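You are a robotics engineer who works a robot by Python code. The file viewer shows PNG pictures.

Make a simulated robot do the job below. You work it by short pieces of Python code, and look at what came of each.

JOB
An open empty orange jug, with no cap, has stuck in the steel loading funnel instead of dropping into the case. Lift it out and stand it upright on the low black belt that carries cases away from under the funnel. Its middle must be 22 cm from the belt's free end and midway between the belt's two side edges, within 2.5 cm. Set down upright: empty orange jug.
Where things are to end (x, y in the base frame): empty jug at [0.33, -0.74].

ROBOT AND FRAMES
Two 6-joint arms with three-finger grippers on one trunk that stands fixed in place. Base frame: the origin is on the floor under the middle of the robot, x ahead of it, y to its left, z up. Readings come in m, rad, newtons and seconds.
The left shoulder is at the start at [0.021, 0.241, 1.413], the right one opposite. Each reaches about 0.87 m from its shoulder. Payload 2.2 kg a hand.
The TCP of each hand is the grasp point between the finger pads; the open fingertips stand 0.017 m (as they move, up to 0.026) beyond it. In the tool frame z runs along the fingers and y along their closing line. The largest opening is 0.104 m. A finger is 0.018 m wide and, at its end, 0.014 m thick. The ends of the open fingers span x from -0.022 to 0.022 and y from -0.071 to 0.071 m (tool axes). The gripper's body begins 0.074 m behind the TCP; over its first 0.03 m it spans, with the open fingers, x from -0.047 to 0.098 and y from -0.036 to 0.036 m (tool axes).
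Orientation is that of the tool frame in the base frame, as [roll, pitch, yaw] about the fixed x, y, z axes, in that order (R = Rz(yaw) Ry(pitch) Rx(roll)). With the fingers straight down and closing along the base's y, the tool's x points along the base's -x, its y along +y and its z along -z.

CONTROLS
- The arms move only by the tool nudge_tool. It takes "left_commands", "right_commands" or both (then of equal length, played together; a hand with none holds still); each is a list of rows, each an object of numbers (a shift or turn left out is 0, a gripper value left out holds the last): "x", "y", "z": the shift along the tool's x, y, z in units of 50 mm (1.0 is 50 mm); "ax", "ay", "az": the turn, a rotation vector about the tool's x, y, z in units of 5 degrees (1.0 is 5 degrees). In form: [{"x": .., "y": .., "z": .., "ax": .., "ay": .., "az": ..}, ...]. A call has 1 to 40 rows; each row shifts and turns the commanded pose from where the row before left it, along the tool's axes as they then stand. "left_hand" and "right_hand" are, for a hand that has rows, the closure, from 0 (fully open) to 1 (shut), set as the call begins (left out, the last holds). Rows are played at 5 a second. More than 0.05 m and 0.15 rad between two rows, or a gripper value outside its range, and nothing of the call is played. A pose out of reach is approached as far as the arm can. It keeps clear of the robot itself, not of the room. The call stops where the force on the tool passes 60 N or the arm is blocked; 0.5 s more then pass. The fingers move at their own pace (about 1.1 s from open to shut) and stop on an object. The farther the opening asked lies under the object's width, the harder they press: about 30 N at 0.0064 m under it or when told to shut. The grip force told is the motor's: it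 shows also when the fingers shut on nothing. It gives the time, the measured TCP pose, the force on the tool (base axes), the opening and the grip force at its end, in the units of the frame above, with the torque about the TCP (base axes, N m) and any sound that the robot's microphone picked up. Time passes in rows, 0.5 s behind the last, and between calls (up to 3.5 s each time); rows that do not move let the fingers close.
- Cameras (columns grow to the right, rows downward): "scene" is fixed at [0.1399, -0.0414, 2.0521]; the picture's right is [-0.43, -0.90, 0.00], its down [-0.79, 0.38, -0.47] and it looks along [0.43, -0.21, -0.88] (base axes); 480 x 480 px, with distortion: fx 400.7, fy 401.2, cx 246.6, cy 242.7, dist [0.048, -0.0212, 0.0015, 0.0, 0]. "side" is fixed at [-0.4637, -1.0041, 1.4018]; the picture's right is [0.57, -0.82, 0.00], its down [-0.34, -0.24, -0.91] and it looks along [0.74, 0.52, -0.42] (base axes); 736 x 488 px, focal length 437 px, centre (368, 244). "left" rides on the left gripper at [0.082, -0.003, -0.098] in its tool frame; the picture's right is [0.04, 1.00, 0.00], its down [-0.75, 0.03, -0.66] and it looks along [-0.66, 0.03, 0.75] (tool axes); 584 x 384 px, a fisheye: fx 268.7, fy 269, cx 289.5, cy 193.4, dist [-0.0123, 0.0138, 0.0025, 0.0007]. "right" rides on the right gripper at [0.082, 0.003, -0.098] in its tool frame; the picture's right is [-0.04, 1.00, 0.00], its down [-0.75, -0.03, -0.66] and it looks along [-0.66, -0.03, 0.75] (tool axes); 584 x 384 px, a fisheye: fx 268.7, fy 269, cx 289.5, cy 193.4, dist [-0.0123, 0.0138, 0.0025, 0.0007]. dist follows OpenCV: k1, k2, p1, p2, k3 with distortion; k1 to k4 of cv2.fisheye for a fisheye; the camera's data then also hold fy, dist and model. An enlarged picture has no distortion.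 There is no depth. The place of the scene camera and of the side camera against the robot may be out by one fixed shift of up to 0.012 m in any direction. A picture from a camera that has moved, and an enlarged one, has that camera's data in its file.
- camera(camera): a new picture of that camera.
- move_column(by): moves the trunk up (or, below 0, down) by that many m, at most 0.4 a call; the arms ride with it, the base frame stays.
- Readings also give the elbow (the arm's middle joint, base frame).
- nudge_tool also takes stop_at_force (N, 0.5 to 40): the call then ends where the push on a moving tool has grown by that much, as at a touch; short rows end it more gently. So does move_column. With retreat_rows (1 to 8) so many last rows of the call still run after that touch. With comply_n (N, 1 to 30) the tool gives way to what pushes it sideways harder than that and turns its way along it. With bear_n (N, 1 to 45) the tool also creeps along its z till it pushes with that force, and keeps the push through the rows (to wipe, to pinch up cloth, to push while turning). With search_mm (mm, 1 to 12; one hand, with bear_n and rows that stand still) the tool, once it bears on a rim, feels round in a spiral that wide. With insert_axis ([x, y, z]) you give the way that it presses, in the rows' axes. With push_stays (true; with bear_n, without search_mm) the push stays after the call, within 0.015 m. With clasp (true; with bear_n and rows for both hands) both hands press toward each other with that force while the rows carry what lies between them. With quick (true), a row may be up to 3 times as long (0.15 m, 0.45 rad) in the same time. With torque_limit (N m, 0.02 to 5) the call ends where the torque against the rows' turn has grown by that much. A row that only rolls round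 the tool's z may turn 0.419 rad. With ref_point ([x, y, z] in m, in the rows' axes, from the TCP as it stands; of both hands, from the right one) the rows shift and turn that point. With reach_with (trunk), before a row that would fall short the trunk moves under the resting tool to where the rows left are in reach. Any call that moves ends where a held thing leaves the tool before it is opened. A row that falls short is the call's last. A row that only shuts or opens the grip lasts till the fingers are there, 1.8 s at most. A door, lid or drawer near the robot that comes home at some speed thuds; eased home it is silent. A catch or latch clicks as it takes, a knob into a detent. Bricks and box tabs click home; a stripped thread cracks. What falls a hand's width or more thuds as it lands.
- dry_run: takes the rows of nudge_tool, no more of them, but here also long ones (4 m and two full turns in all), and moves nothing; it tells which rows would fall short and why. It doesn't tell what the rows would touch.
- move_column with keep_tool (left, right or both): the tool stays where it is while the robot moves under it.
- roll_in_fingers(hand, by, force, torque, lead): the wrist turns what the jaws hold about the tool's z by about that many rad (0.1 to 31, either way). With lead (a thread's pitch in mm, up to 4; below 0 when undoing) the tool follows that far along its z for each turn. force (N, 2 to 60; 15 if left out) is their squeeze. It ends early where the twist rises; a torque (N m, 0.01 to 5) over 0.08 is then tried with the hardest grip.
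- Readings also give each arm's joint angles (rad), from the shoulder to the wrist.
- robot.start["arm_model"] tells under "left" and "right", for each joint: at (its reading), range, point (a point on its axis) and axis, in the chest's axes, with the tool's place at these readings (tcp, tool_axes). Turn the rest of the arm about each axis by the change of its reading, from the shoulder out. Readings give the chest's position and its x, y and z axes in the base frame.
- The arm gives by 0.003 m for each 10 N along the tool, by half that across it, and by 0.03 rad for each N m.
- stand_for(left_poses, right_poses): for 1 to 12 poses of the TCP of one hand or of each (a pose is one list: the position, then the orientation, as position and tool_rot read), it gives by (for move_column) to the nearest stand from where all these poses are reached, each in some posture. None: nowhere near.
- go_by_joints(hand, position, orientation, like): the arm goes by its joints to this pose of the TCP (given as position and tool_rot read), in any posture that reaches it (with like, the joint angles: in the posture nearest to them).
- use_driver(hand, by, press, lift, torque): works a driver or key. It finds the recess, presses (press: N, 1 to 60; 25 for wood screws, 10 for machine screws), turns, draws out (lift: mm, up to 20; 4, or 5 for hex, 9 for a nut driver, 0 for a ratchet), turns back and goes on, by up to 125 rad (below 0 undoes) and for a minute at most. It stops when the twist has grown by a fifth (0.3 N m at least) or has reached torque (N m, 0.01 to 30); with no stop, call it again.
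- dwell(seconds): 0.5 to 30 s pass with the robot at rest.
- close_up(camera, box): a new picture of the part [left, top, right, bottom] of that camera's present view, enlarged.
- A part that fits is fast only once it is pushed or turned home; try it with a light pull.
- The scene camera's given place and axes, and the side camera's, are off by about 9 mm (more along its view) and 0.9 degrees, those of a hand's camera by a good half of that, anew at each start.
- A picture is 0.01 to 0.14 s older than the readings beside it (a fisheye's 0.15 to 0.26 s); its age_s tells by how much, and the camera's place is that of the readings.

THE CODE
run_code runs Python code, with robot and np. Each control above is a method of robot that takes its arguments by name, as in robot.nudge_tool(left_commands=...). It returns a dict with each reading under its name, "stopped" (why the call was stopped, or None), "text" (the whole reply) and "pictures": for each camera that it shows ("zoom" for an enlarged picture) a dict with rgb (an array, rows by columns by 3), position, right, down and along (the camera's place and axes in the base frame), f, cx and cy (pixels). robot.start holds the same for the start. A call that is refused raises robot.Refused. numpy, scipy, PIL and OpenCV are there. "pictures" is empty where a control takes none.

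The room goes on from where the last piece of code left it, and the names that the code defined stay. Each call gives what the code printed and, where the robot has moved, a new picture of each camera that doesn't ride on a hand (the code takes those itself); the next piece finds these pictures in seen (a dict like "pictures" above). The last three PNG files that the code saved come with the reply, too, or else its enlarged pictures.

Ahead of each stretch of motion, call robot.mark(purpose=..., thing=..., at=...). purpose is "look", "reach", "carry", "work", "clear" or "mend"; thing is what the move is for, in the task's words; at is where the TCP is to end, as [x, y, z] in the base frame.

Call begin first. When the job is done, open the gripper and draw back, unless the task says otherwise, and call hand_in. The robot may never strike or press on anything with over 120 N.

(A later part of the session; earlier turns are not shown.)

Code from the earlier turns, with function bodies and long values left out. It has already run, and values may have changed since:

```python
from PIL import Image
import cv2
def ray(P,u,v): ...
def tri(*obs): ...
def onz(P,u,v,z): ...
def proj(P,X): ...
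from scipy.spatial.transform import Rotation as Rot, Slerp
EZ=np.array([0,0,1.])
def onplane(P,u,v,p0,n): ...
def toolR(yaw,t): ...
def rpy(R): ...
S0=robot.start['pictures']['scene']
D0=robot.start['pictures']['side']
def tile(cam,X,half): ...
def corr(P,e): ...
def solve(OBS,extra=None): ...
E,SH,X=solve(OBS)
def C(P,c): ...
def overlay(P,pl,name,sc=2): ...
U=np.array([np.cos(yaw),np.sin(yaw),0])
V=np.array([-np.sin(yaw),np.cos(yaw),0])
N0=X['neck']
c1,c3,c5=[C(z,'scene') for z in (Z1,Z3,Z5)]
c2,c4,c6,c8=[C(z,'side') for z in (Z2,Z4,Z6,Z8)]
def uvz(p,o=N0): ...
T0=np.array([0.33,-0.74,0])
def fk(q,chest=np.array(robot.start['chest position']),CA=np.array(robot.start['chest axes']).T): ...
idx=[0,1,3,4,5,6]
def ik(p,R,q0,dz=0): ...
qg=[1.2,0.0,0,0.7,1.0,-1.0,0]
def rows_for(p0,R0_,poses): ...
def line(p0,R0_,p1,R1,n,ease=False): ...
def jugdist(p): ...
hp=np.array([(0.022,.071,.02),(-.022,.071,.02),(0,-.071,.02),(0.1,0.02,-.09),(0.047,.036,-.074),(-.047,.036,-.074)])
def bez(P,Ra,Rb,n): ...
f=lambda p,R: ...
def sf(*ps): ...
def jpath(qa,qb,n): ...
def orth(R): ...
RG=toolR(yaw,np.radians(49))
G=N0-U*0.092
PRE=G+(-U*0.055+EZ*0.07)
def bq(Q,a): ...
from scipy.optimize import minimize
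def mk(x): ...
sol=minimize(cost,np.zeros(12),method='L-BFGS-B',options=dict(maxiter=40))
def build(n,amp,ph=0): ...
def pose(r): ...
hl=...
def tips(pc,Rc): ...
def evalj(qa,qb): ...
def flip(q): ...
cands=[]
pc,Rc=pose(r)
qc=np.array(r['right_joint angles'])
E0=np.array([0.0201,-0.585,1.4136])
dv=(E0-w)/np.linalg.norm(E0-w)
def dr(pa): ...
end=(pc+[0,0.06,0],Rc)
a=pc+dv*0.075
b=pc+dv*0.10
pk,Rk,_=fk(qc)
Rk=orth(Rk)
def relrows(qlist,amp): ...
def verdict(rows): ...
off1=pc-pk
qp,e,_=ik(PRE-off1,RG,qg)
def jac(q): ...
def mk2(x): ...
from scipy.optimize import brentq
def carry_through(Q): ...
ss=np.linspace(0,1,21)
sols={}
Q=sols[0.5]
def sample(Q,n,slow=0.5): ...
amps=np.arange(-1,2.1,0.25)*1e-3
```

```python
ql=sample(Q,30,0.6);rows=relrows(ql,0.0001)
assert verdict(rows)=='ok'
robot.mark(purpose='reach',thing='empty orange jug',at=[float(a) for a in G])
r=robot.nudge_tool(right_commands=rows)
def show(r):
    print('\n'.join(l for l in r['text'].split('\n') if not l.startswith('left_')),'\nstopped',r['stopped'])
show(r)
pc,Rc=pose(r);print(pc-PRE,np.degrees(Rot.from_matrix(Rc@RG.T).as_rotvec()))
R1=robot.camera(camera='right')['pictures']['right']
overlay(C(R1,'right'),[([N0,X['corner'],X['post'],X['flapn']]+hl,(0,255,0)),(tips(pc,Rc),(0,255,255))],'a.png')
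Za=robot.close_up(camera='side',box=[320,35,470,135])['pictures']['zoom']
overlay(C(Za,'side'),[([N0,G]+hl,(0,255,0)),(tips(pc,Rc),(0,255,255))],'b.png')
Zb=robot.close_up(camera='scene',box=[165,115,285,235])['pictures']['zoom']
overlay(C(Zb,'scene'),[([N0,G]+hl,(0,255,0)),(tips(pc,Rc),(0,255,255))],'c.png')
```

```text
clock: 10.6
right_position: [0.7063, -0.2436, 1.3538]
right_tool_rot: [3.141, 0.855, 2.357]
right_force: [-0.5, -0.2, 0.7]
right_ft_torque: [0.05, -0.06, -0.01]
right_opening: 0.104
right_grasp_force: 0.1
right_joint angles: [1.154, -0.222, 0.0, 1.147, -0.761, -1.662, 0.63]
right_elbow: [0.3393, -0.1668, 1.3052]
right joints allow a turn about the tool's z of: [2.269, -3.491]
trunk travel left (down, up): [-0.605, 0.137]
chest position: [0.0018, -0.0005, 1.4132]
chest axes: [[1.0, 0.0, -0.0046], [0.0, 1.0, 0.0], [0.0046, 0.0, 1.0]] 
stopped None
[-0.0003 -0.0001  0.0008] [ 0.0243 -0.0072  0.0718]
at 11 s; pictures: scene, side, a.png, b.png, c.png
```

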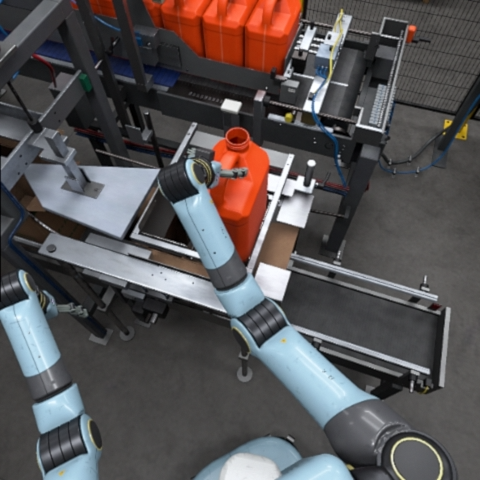

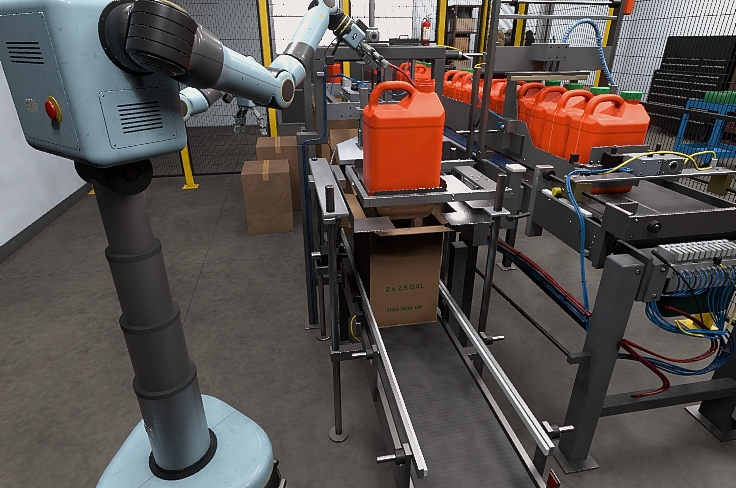

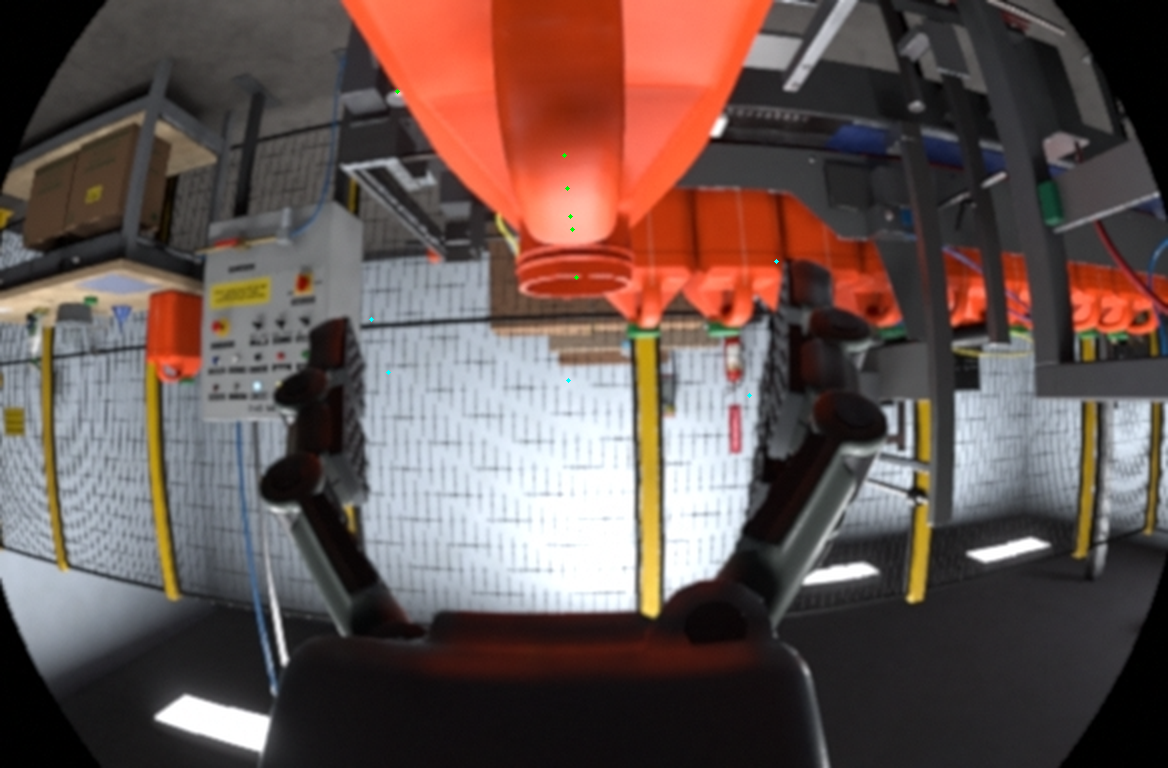

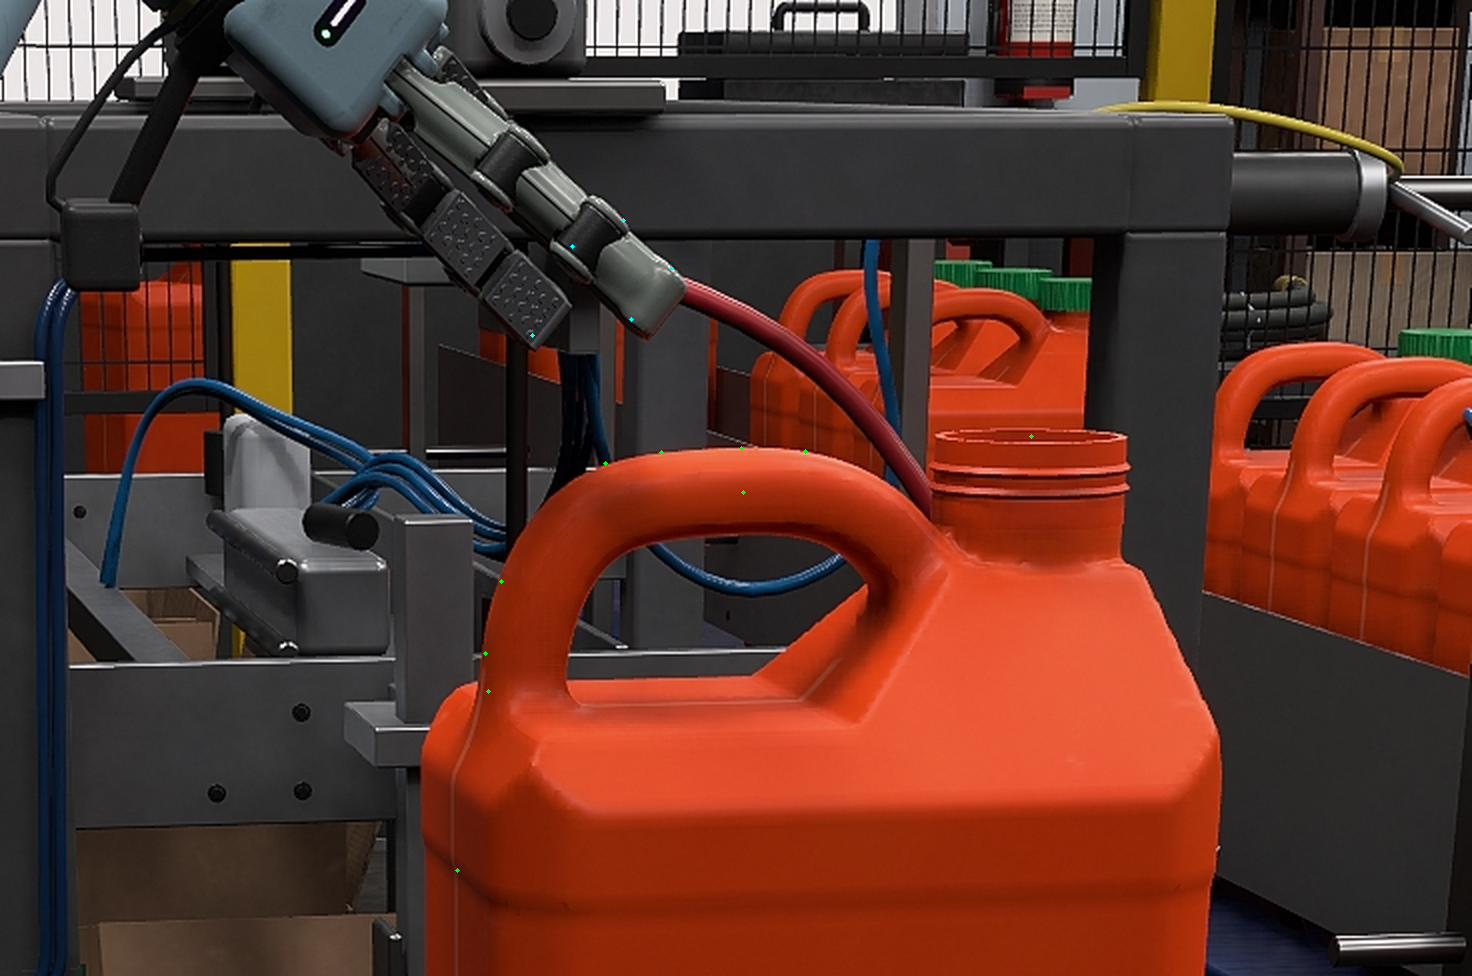

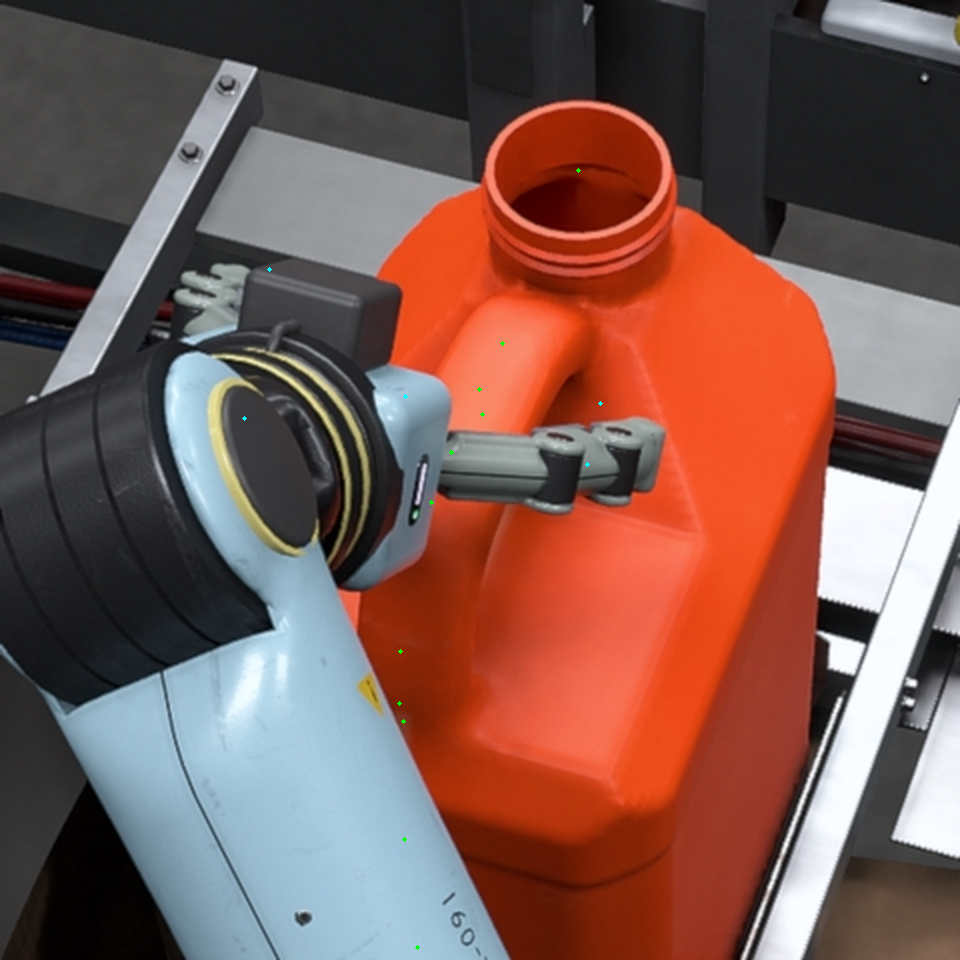

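```python
G=N0-U*0.092+V*0.001;G[2]=1.284
robot.mark(purpose='reach',thing='empty orange jug',at=[float(a) for a in G])
r=robot.nudge_tool(right_commands=rows_for(pc,Rc,line(pc,Rc,G,RG,6,ease=True)),right_hand=0.3)
show(r)
assert r['stopped'] is None and np.linalg.norm(r['right_force'])<5
r=robot.nudge_tool(right_commands=[{}],right_hand=1.0)
show(r)
pc,Rc=pose(r)
R2=robot.camera(camera='right')['pictures']['right']
overlay(C(R2,'right'),[([N0],(0,255,0))],'a.png')
Za=robot.close_up(camera='side',box=[320,35,470,135])['pictures']['zoom']
overlay(C(Za,'side'),[([N0,G]+hl,(0,255,0))],'b.png')
Zb=robot.close_up(camera='scene',box=[165,115,285,235])['pictures']['zoom']
overlay(C(Zb,'scene'),[([N0,G]+hl,(0,255,0))],'c.png')
```

```text
clock: 13.0
right_position: [0.7457, -0.2805, 1.2857]
right_tool_rot: [-3.141, 0.856, 2.359]
right_force: [0.5, 0.7, -0.6]
right_ft_torque: [-0.02, -0.04, 0.03]
right_opening: 0.0729
right_grasp_force: 0.1
right_joint angles: [1.138, -0.134, 0.0, 0.942, -0.686, -1.466, 0.74]
right_elbow: [0.3428, -0.1948, 1.297]
right joints allow a turn about the tool's z of: [2.269, -3.665]
trunk travel left (down, up): [-0.605, 0.137]
chest position: [0.0019, -0.0004, 1.4132]
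chest axes: [[1.0, 0.0, -0.0046], [0.0, 1.0, 0.0], [0.0046, 0.0, 1.0]] 
stopped None
clock: 13.9
right_position: [0.7453, -0.2806, 1.2855]
right_tool_rot: [-3.141, 0.855, 2.359]
right_force: [0.8, -0.6, 0.1]
right_mean force: [0.08, 0.08, 0.04]
right_ft_torque: [0.01, -0.06, 0.18]
right_opening: 0.0244
right_grasp_force: 29.5
right_joint angles: [1.134, -0.134, 0.0, 0.949, -0.684, -1.468, 0.735]
right_elbow: [0.3406, -0.1961, 1.2973]
right joints allow a turn about the tool's z of: [2.269, -3.665]
trunk travel left (down, up): [-0.605, 0.137]
chest position: [0.002, -0.0006, 1.4132]
chest axes: [[1.0, 0.0, -0.0046], [0.0, 1.0, 0.0001], [0.0046, -0.0001, 1.0]] 
stopped None
at 14 s; pictures: scene, side, a.png, b.png, c.png
```

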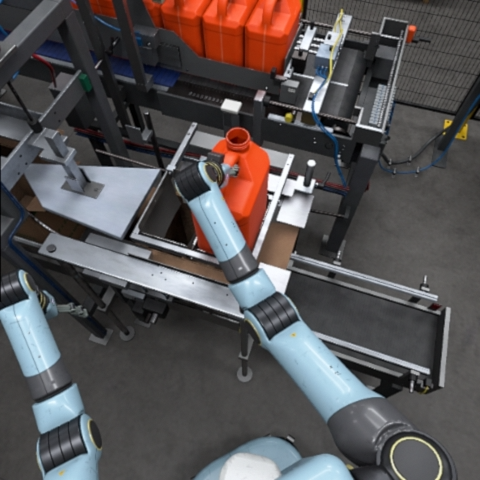

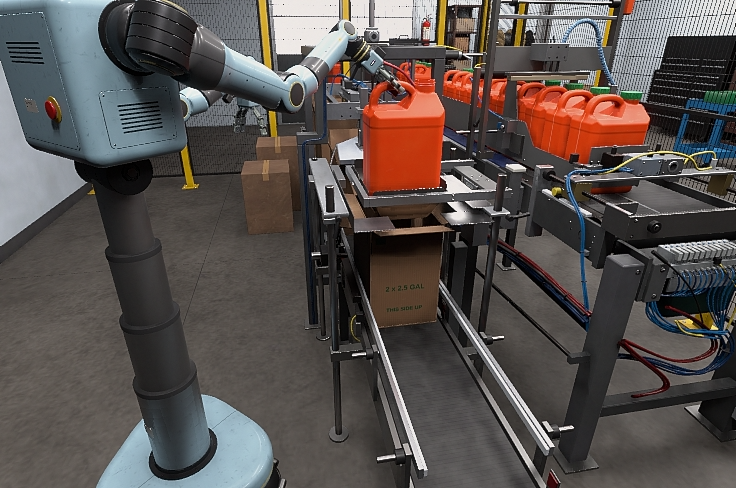

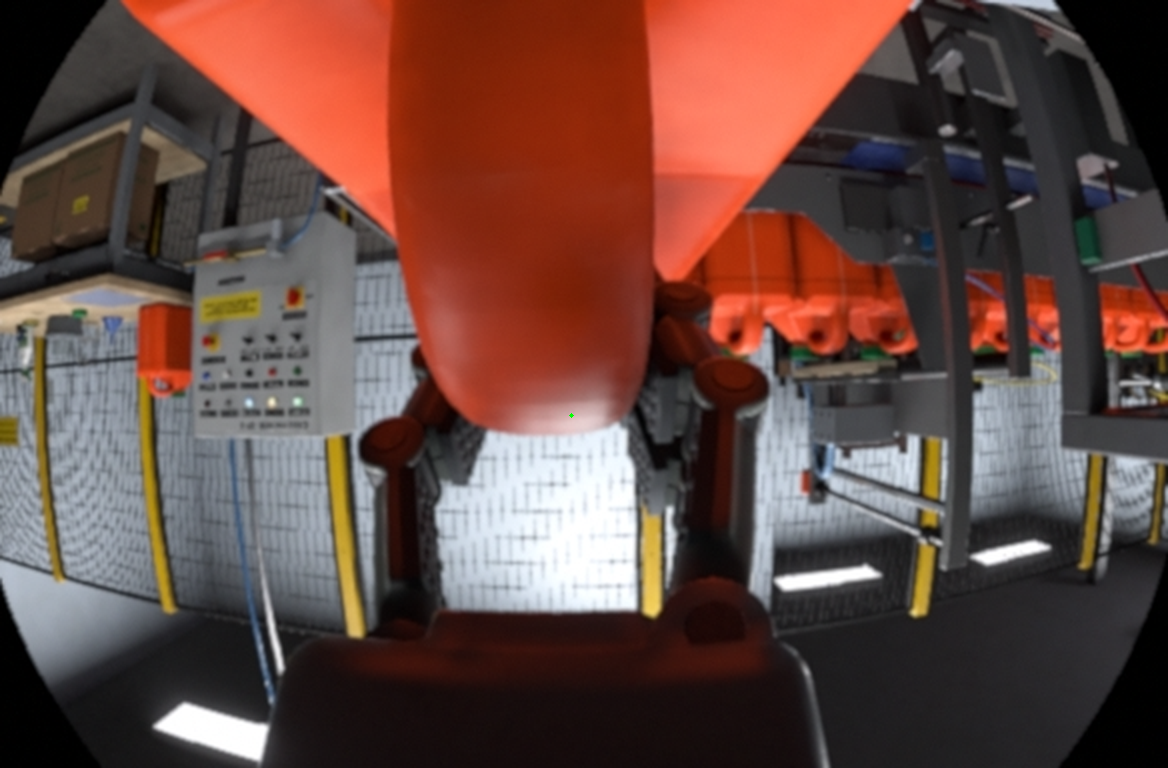

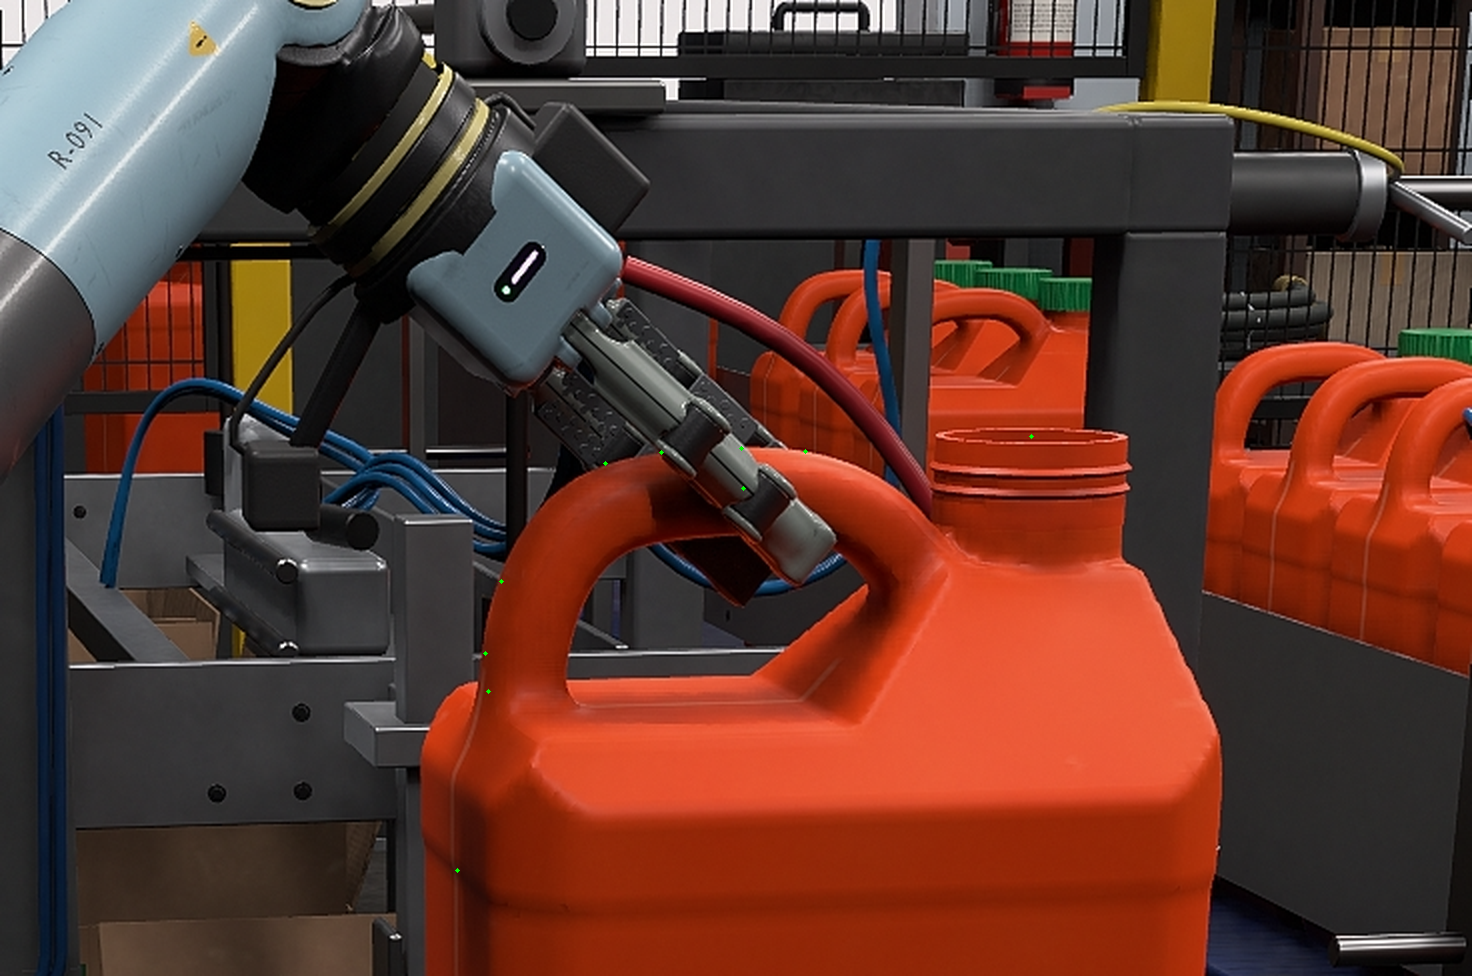

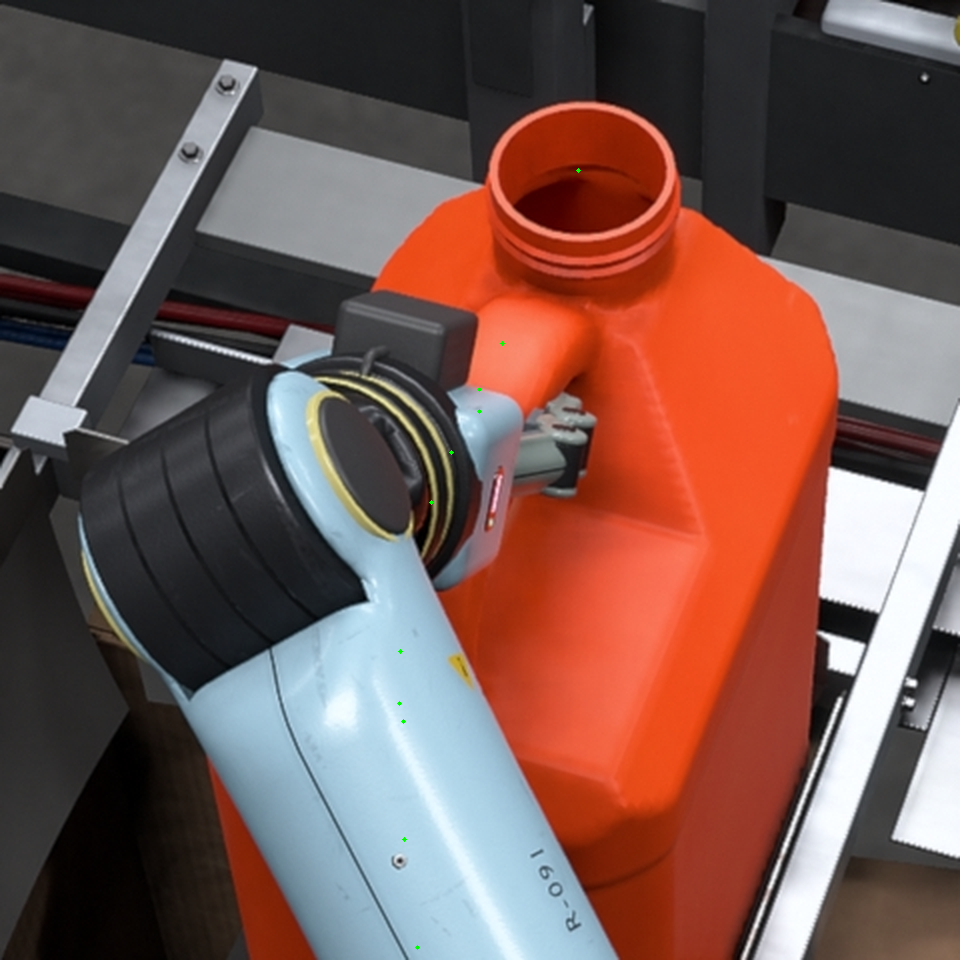

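```python
PG=pc.copy();RGm=Rc.copy()
PL=T0-U*0.026+EZ*0.818
robot.mark(purpose='carry',thing='empty orange jug',at=[float(a) for a in PL])
rows=rows_for(pc,Rc,line(pc,Rc,pc+EZ*0.09,Rc,9,ease=True))
print(robot.dry_run(right_commands=rows)['text'])
r=robot.nudge_tool(right_commands=rows)
show(r)
pc,Rc=pose(r)
R3=robot.camera(camera='right')['pictures']['right']
overlay(C(R3,'right'),[],'a.png')
Za=robot.close_up(camera='side',box=[285,40,540,210])['pictures']['zoom']
mv=lambda L:[pc+Rc@RGm.T@(p-PG) for p in L]
overlay(C(Za,'side'),[(mv([N0,G]+hl),(0,255,0))],'b.png')
Zb=robot.close_up(camera='scene',box=[140,85,330,275])['pictures']['zoom']
overlay(C(Zb,'scene'),[(mv([N0,G]+hl),(0,255,0))],'c.png')
```

```text
every row is in reach
clock: 16.1
right_position: [0.7467, -0.2813, 1.371]
right_tool_rot: [3.136, 0.851, 2.351]
right_force: [-0.3, -0.6, -3.9]
right_ft_torque: [0.06, 0.04, 0.01]
right_opening: 0.0224
right_grasp_force: 29.8
right_joint angles: [1.311, -0.127, 0.0, 0.88, -0.661, -1.562, 0.686]
right_elbow: [0.3562, -0.1971, 1.3554]
right joints allow a turn about the tool's z of: [2.269, -3.665]
trunk travel left (down, up): [-0.605, 0.137]
chest position: [0.0021, 0.0002, 1.4133]
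chest axes: [[1.0, 0.0, -0.005], [0.0, 1.0, 0.0001], [0.005, -0.0001, 1.0]]
heard: thud, thud 
stopped None
at 16 s; pictures: scene, side, a.png, b.png, c.png
```

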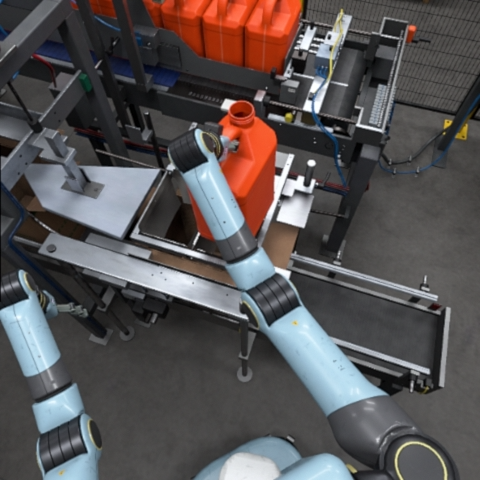

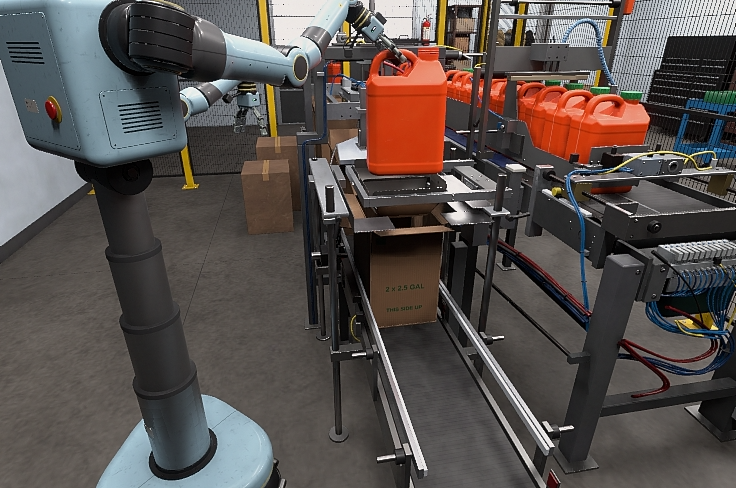

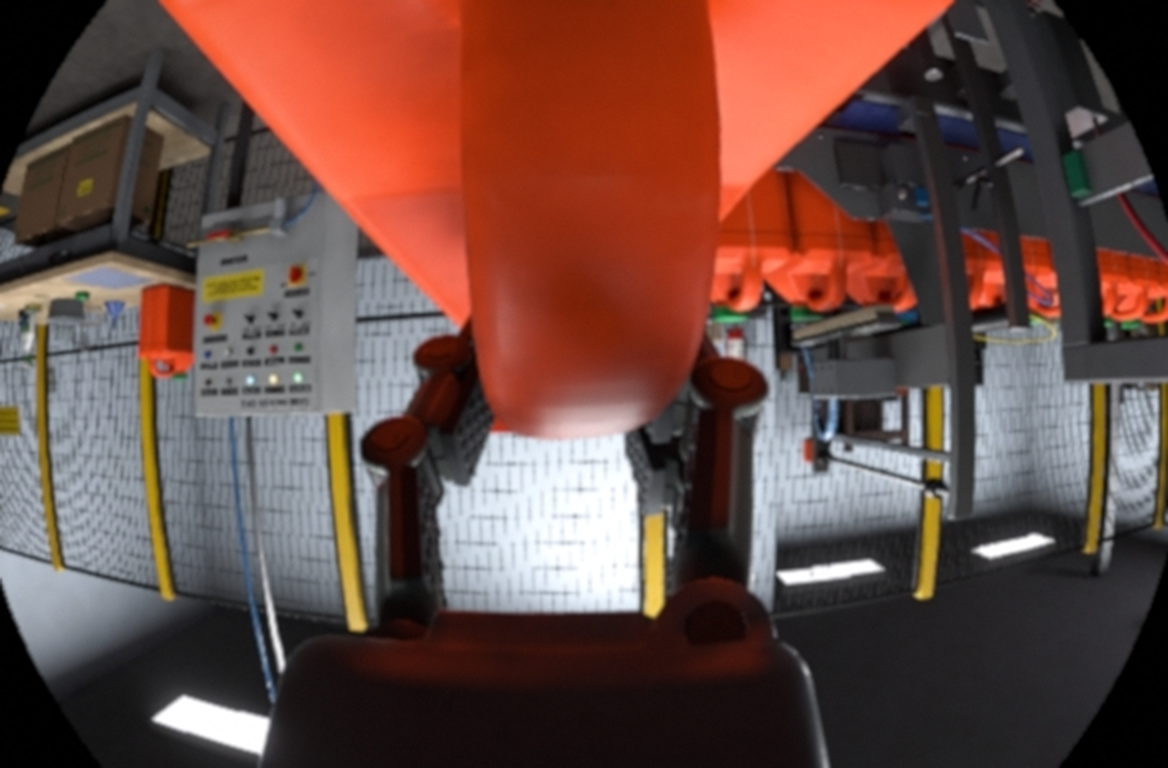

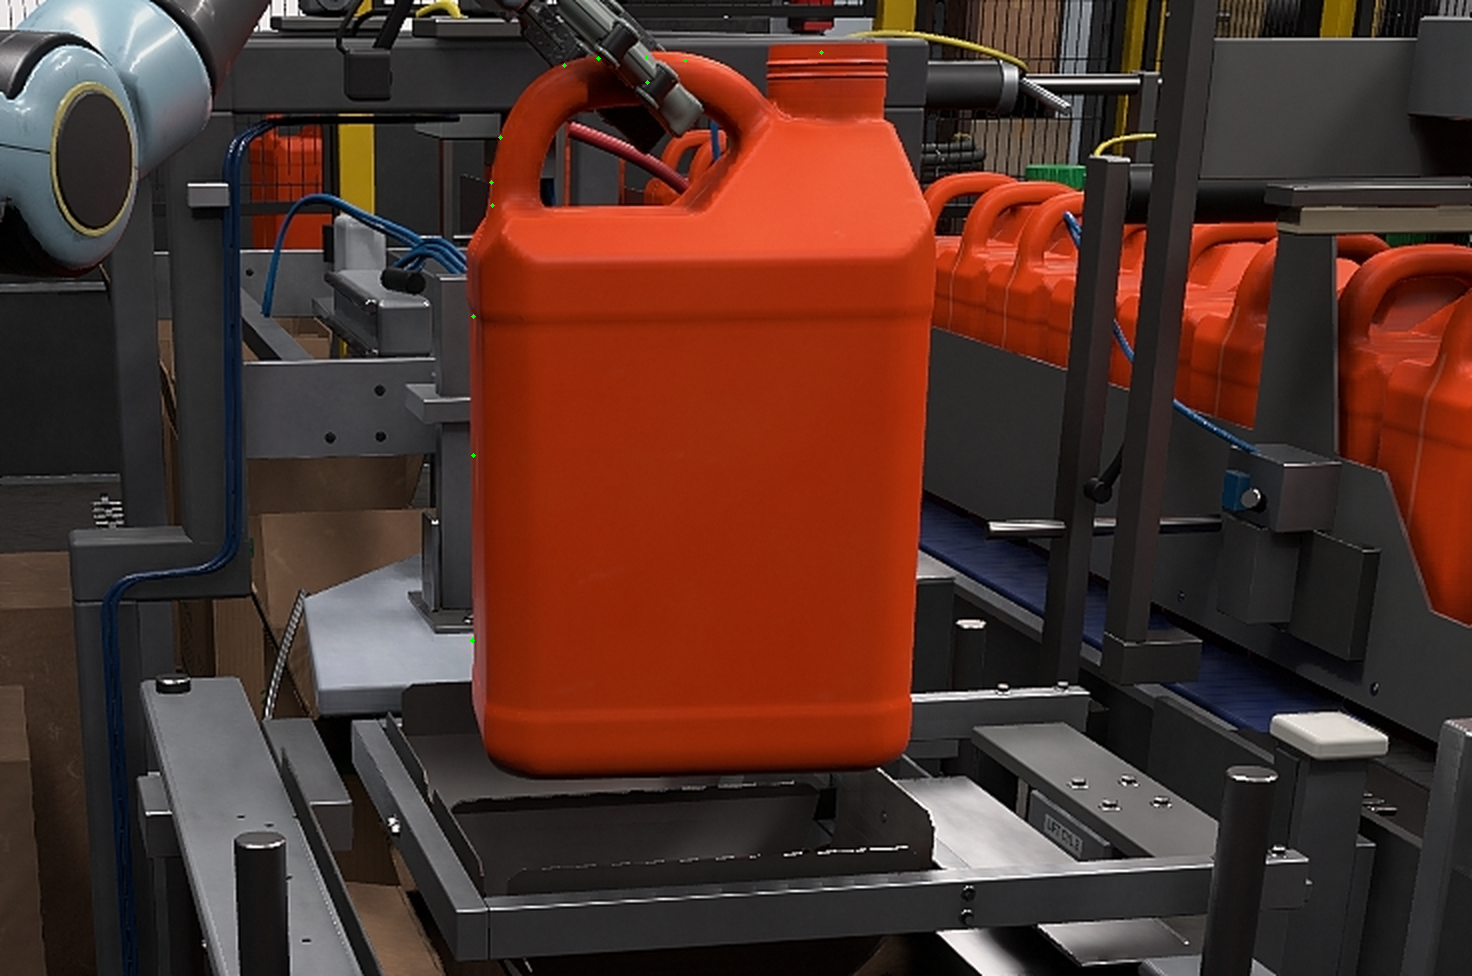

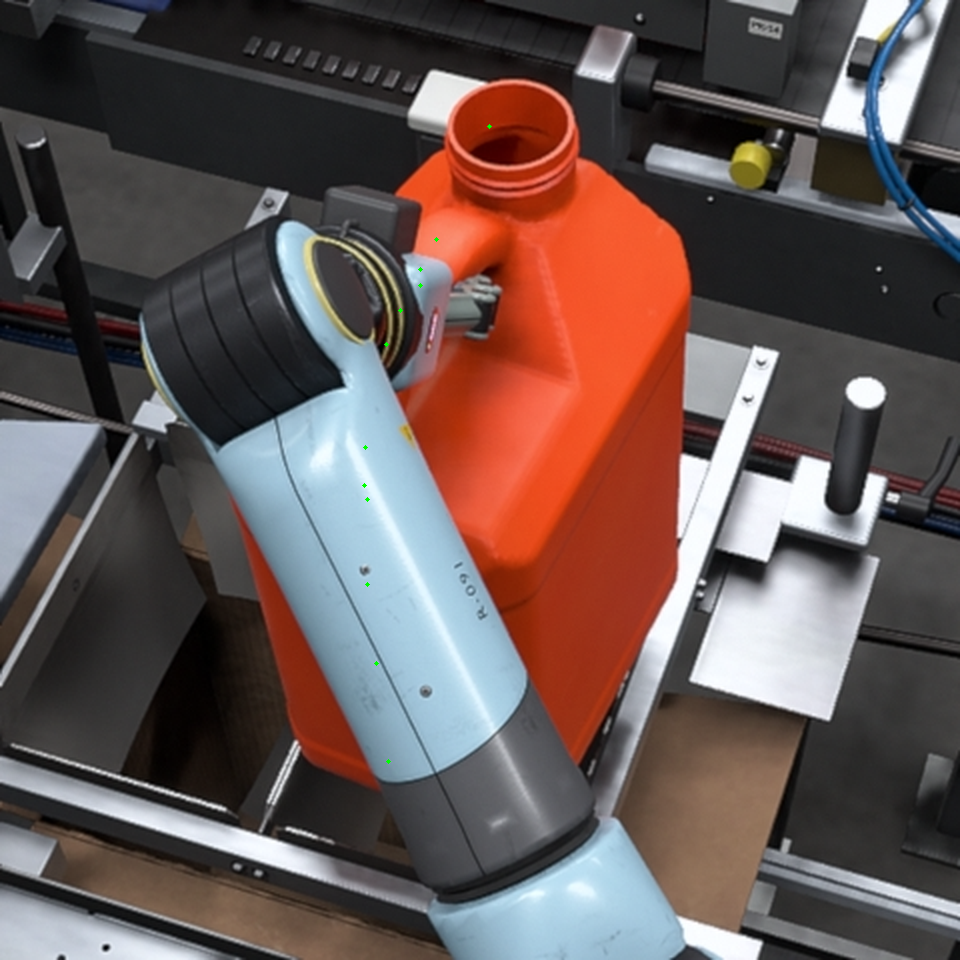

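```python
ca,cb=C(Za,'side'),C(Zb,'scene')
n1,e=tri((cb,511/2-.25,122/2-.25),(ca,826/2-.25,45/2-.25));print('neck',uvz(n1),e,'rigid',uvz(mv([N0])[0]))
k1,e=tri((cb,579/2-.25,386/2-.25),(ca,693/2-.25,213/2-.25));print('notch',uvz(k1),e,'rigid',uvz(mv([N0-U*0.0693-V*0.0658+EZ*(1.2208-N0[2])])[0]))
print('tcp',uvz(pc))
Z8b=robot.close_up(camera='side',box=[335,150,485,250])['pictures']['zoom']
Image.fromarray(Z8b['rgb']).resize((1472,976),Image.LANCZOS).save('a.png')
def diff(a,b):
    a=cv2.GaussianBlur(a.astype(np.float32),(0,0),1);b=cv2.GaussianBlur(b.astype(np.float32),(0,0),1)
    return np.clip(np.abs(a-b)*5,0,255).astype(np.uint8)
d=np.zeros((488,1216,3),np.uint8);d[:480,:480]=diff(S0['rgb'],seen['scene']['rgb']);d[:,480:]=diff(D0['rgb'],seen['side']['rgb'])
Image.fromarray(d).save('b.png')
L1=robot.camera(camera='left')['pictures']['left']
Image.fromarray(L1['rgb']).resize((1168,768),Image.LANCZOS).save('c.png')
```

```text
neck [ 0.0013 -0.0106  1.3876] [0.0011, 0.0011] rigid [0.0015 0.0001 1.3833]
notch [-0.0811 -0.0716  1.313 ] [0.0029, 0.0029] rigid [-0.0683 -0.0651  1.3059]
tcp [-0.0919  0.0016  1.371 ]
at 16 s; pictures: a.png, b.png, c.png
```

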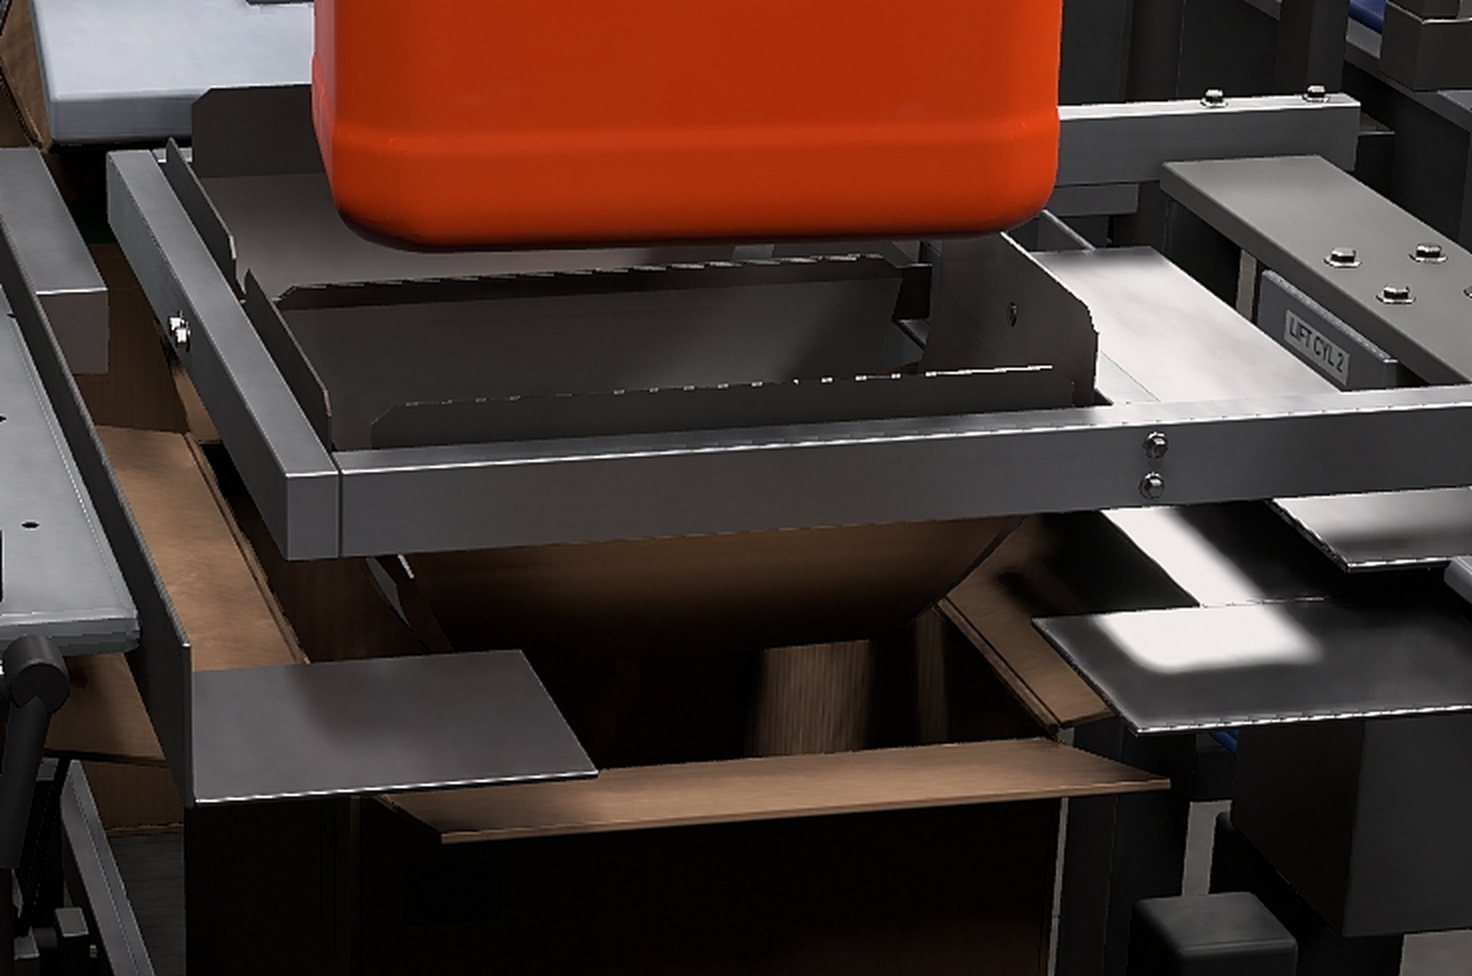

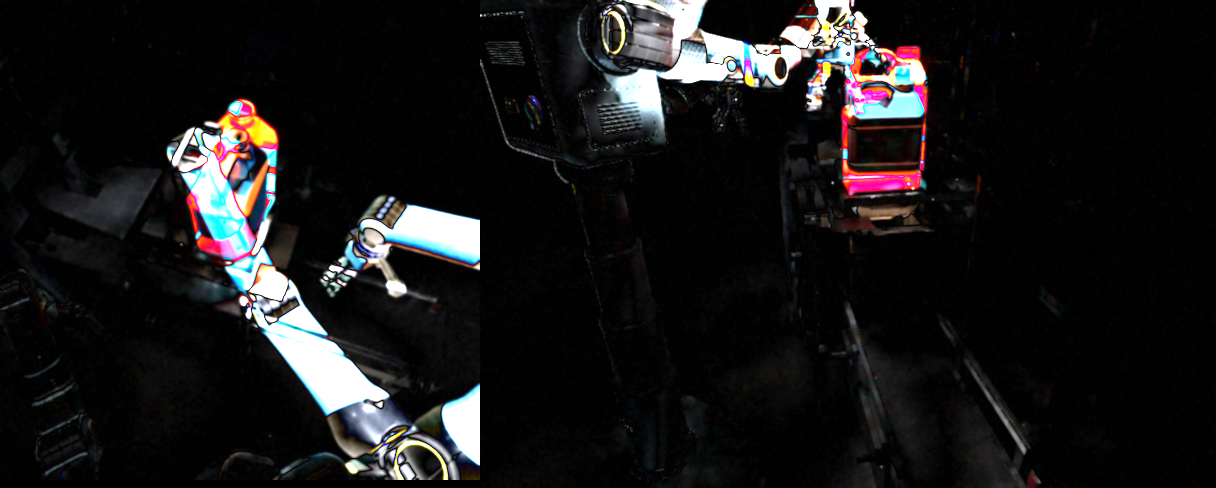

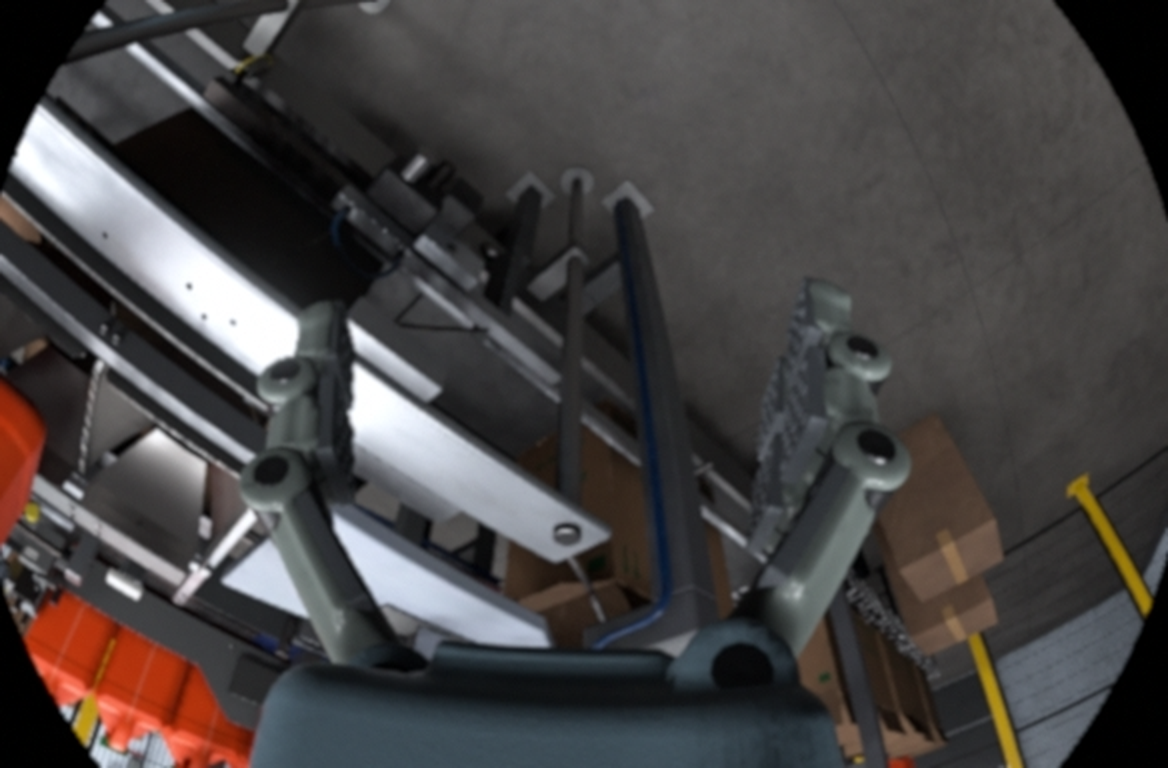

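```python
def orange(P):
    a=P['rgb'].astype(float);return (a[...,0]>70)&(a[...,0]>2.0*a[...,1])&(a[...,0]>2.6*a[...,2])
def edge(P,rows_,x0,x1,side):
    m=orange(P);o=[]
    for y in rows_:
        xs=np.nonzero(m[y,x0:x1])[0]
        if len(xs):o.append((x0+(xs.max()+.5 if side=='r' else xs.min()-.5),y))
    o=np.array(o);c=np.polyfit(o[:,1],o[:,0],1);res=np.std(o[:,0]-np.polyval(c,o[:,1]))
    a=ray(P,np.polyval(c,o[0,1]),o[0,1])[1];b=ray(P,np.polyval(c,o[-1,1]),o[-1,1])[1];n=np.cross(a,b)
    return n/np.linalg.norm(n),round(res,2),np.array(P['position'])
def axis(es):
    a=np.linalg.svd(np.array([e[0] for e in es]))[2][-1];a*=np.sign(a[2])
    print('res',[e[1] for e in es],np.degrees([e[0]@a for e in es]),'tilt U,V deg',np.degrees([a@U,a@V]));return a
e0=[edge(c2,range(195,325),230,300,'l'),edge(c2,range(190,335),400,470,'r'),edge(c1,range(285,360),100,150,'l'),edge(c1,range(190,250),290,322,'r')]
a0=axis(e0)
e1=[edge(ca,range(175,325),220,300,'l'),edge(ca,range(175,335),400,470,'r'),edge(cb,range(285,345),110,160,'l'),edge(cb,range(170,275),300,350,'r')]
a1=axis(e1)
# yaw from the upper crease on the near long side, and the bottom's height
for nm,P,pp,z in [('before',c1,[(266,290),(314,175)],1.171),('now',cb,[(548/2,588/2),(684/2,315/2)],1.263)]:
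    a,b=[onz(P,*p,z) for p in pp];print(nm,np.degrees(np.arctan2((b-a)@V,(b-a)@U)))
c8b=C(Z8b,'side')
print([uvz(onplane(c8b,u/2,v/2,N0+V*vv,V)) for u,v,vv in [(450,251,-0.06),(950,237,-0.08)]])
print([uvz(onplane(ca,u/2,v/2,N0+V*vv,V)) for u,v,vv in [(560,322,-0.075),(880,318,-0.096),(560,712,-0.075),(870,705,-0.096)]])
```

```text
res [np.float64(0.43), np.float64(0.48), np.float64(0.83), np.float64(0.97)] [-0.3499  0.2904  0.2554 -0.2628] tilt U,V deg [-0.337   0.5768]
res [np.float64(1.51), np.float64(0.42), np.float64(0.55), np.float64(0.86)] [-1.0692  0.9909  0.4843 -0.5791] tilt U,V deg [-1.6538  0.742 ]
before -1.0566337248449427
now -3.870878402755246
[array([-0.148 , -0.06  ,  1.0215]), array([ 0.013 , -0.08  ,  1.0234])]
[array([-0.151 , -0.075 ,  1.2611]), array([ 0.0093, -0.096 ,  1.2621]), array([-0.1482, -0.075 ,  1.0626]), array([ 0.0176, -0.096 ,  1.0639])]
at 16 s; pictures: none, as the robot has not moved
```

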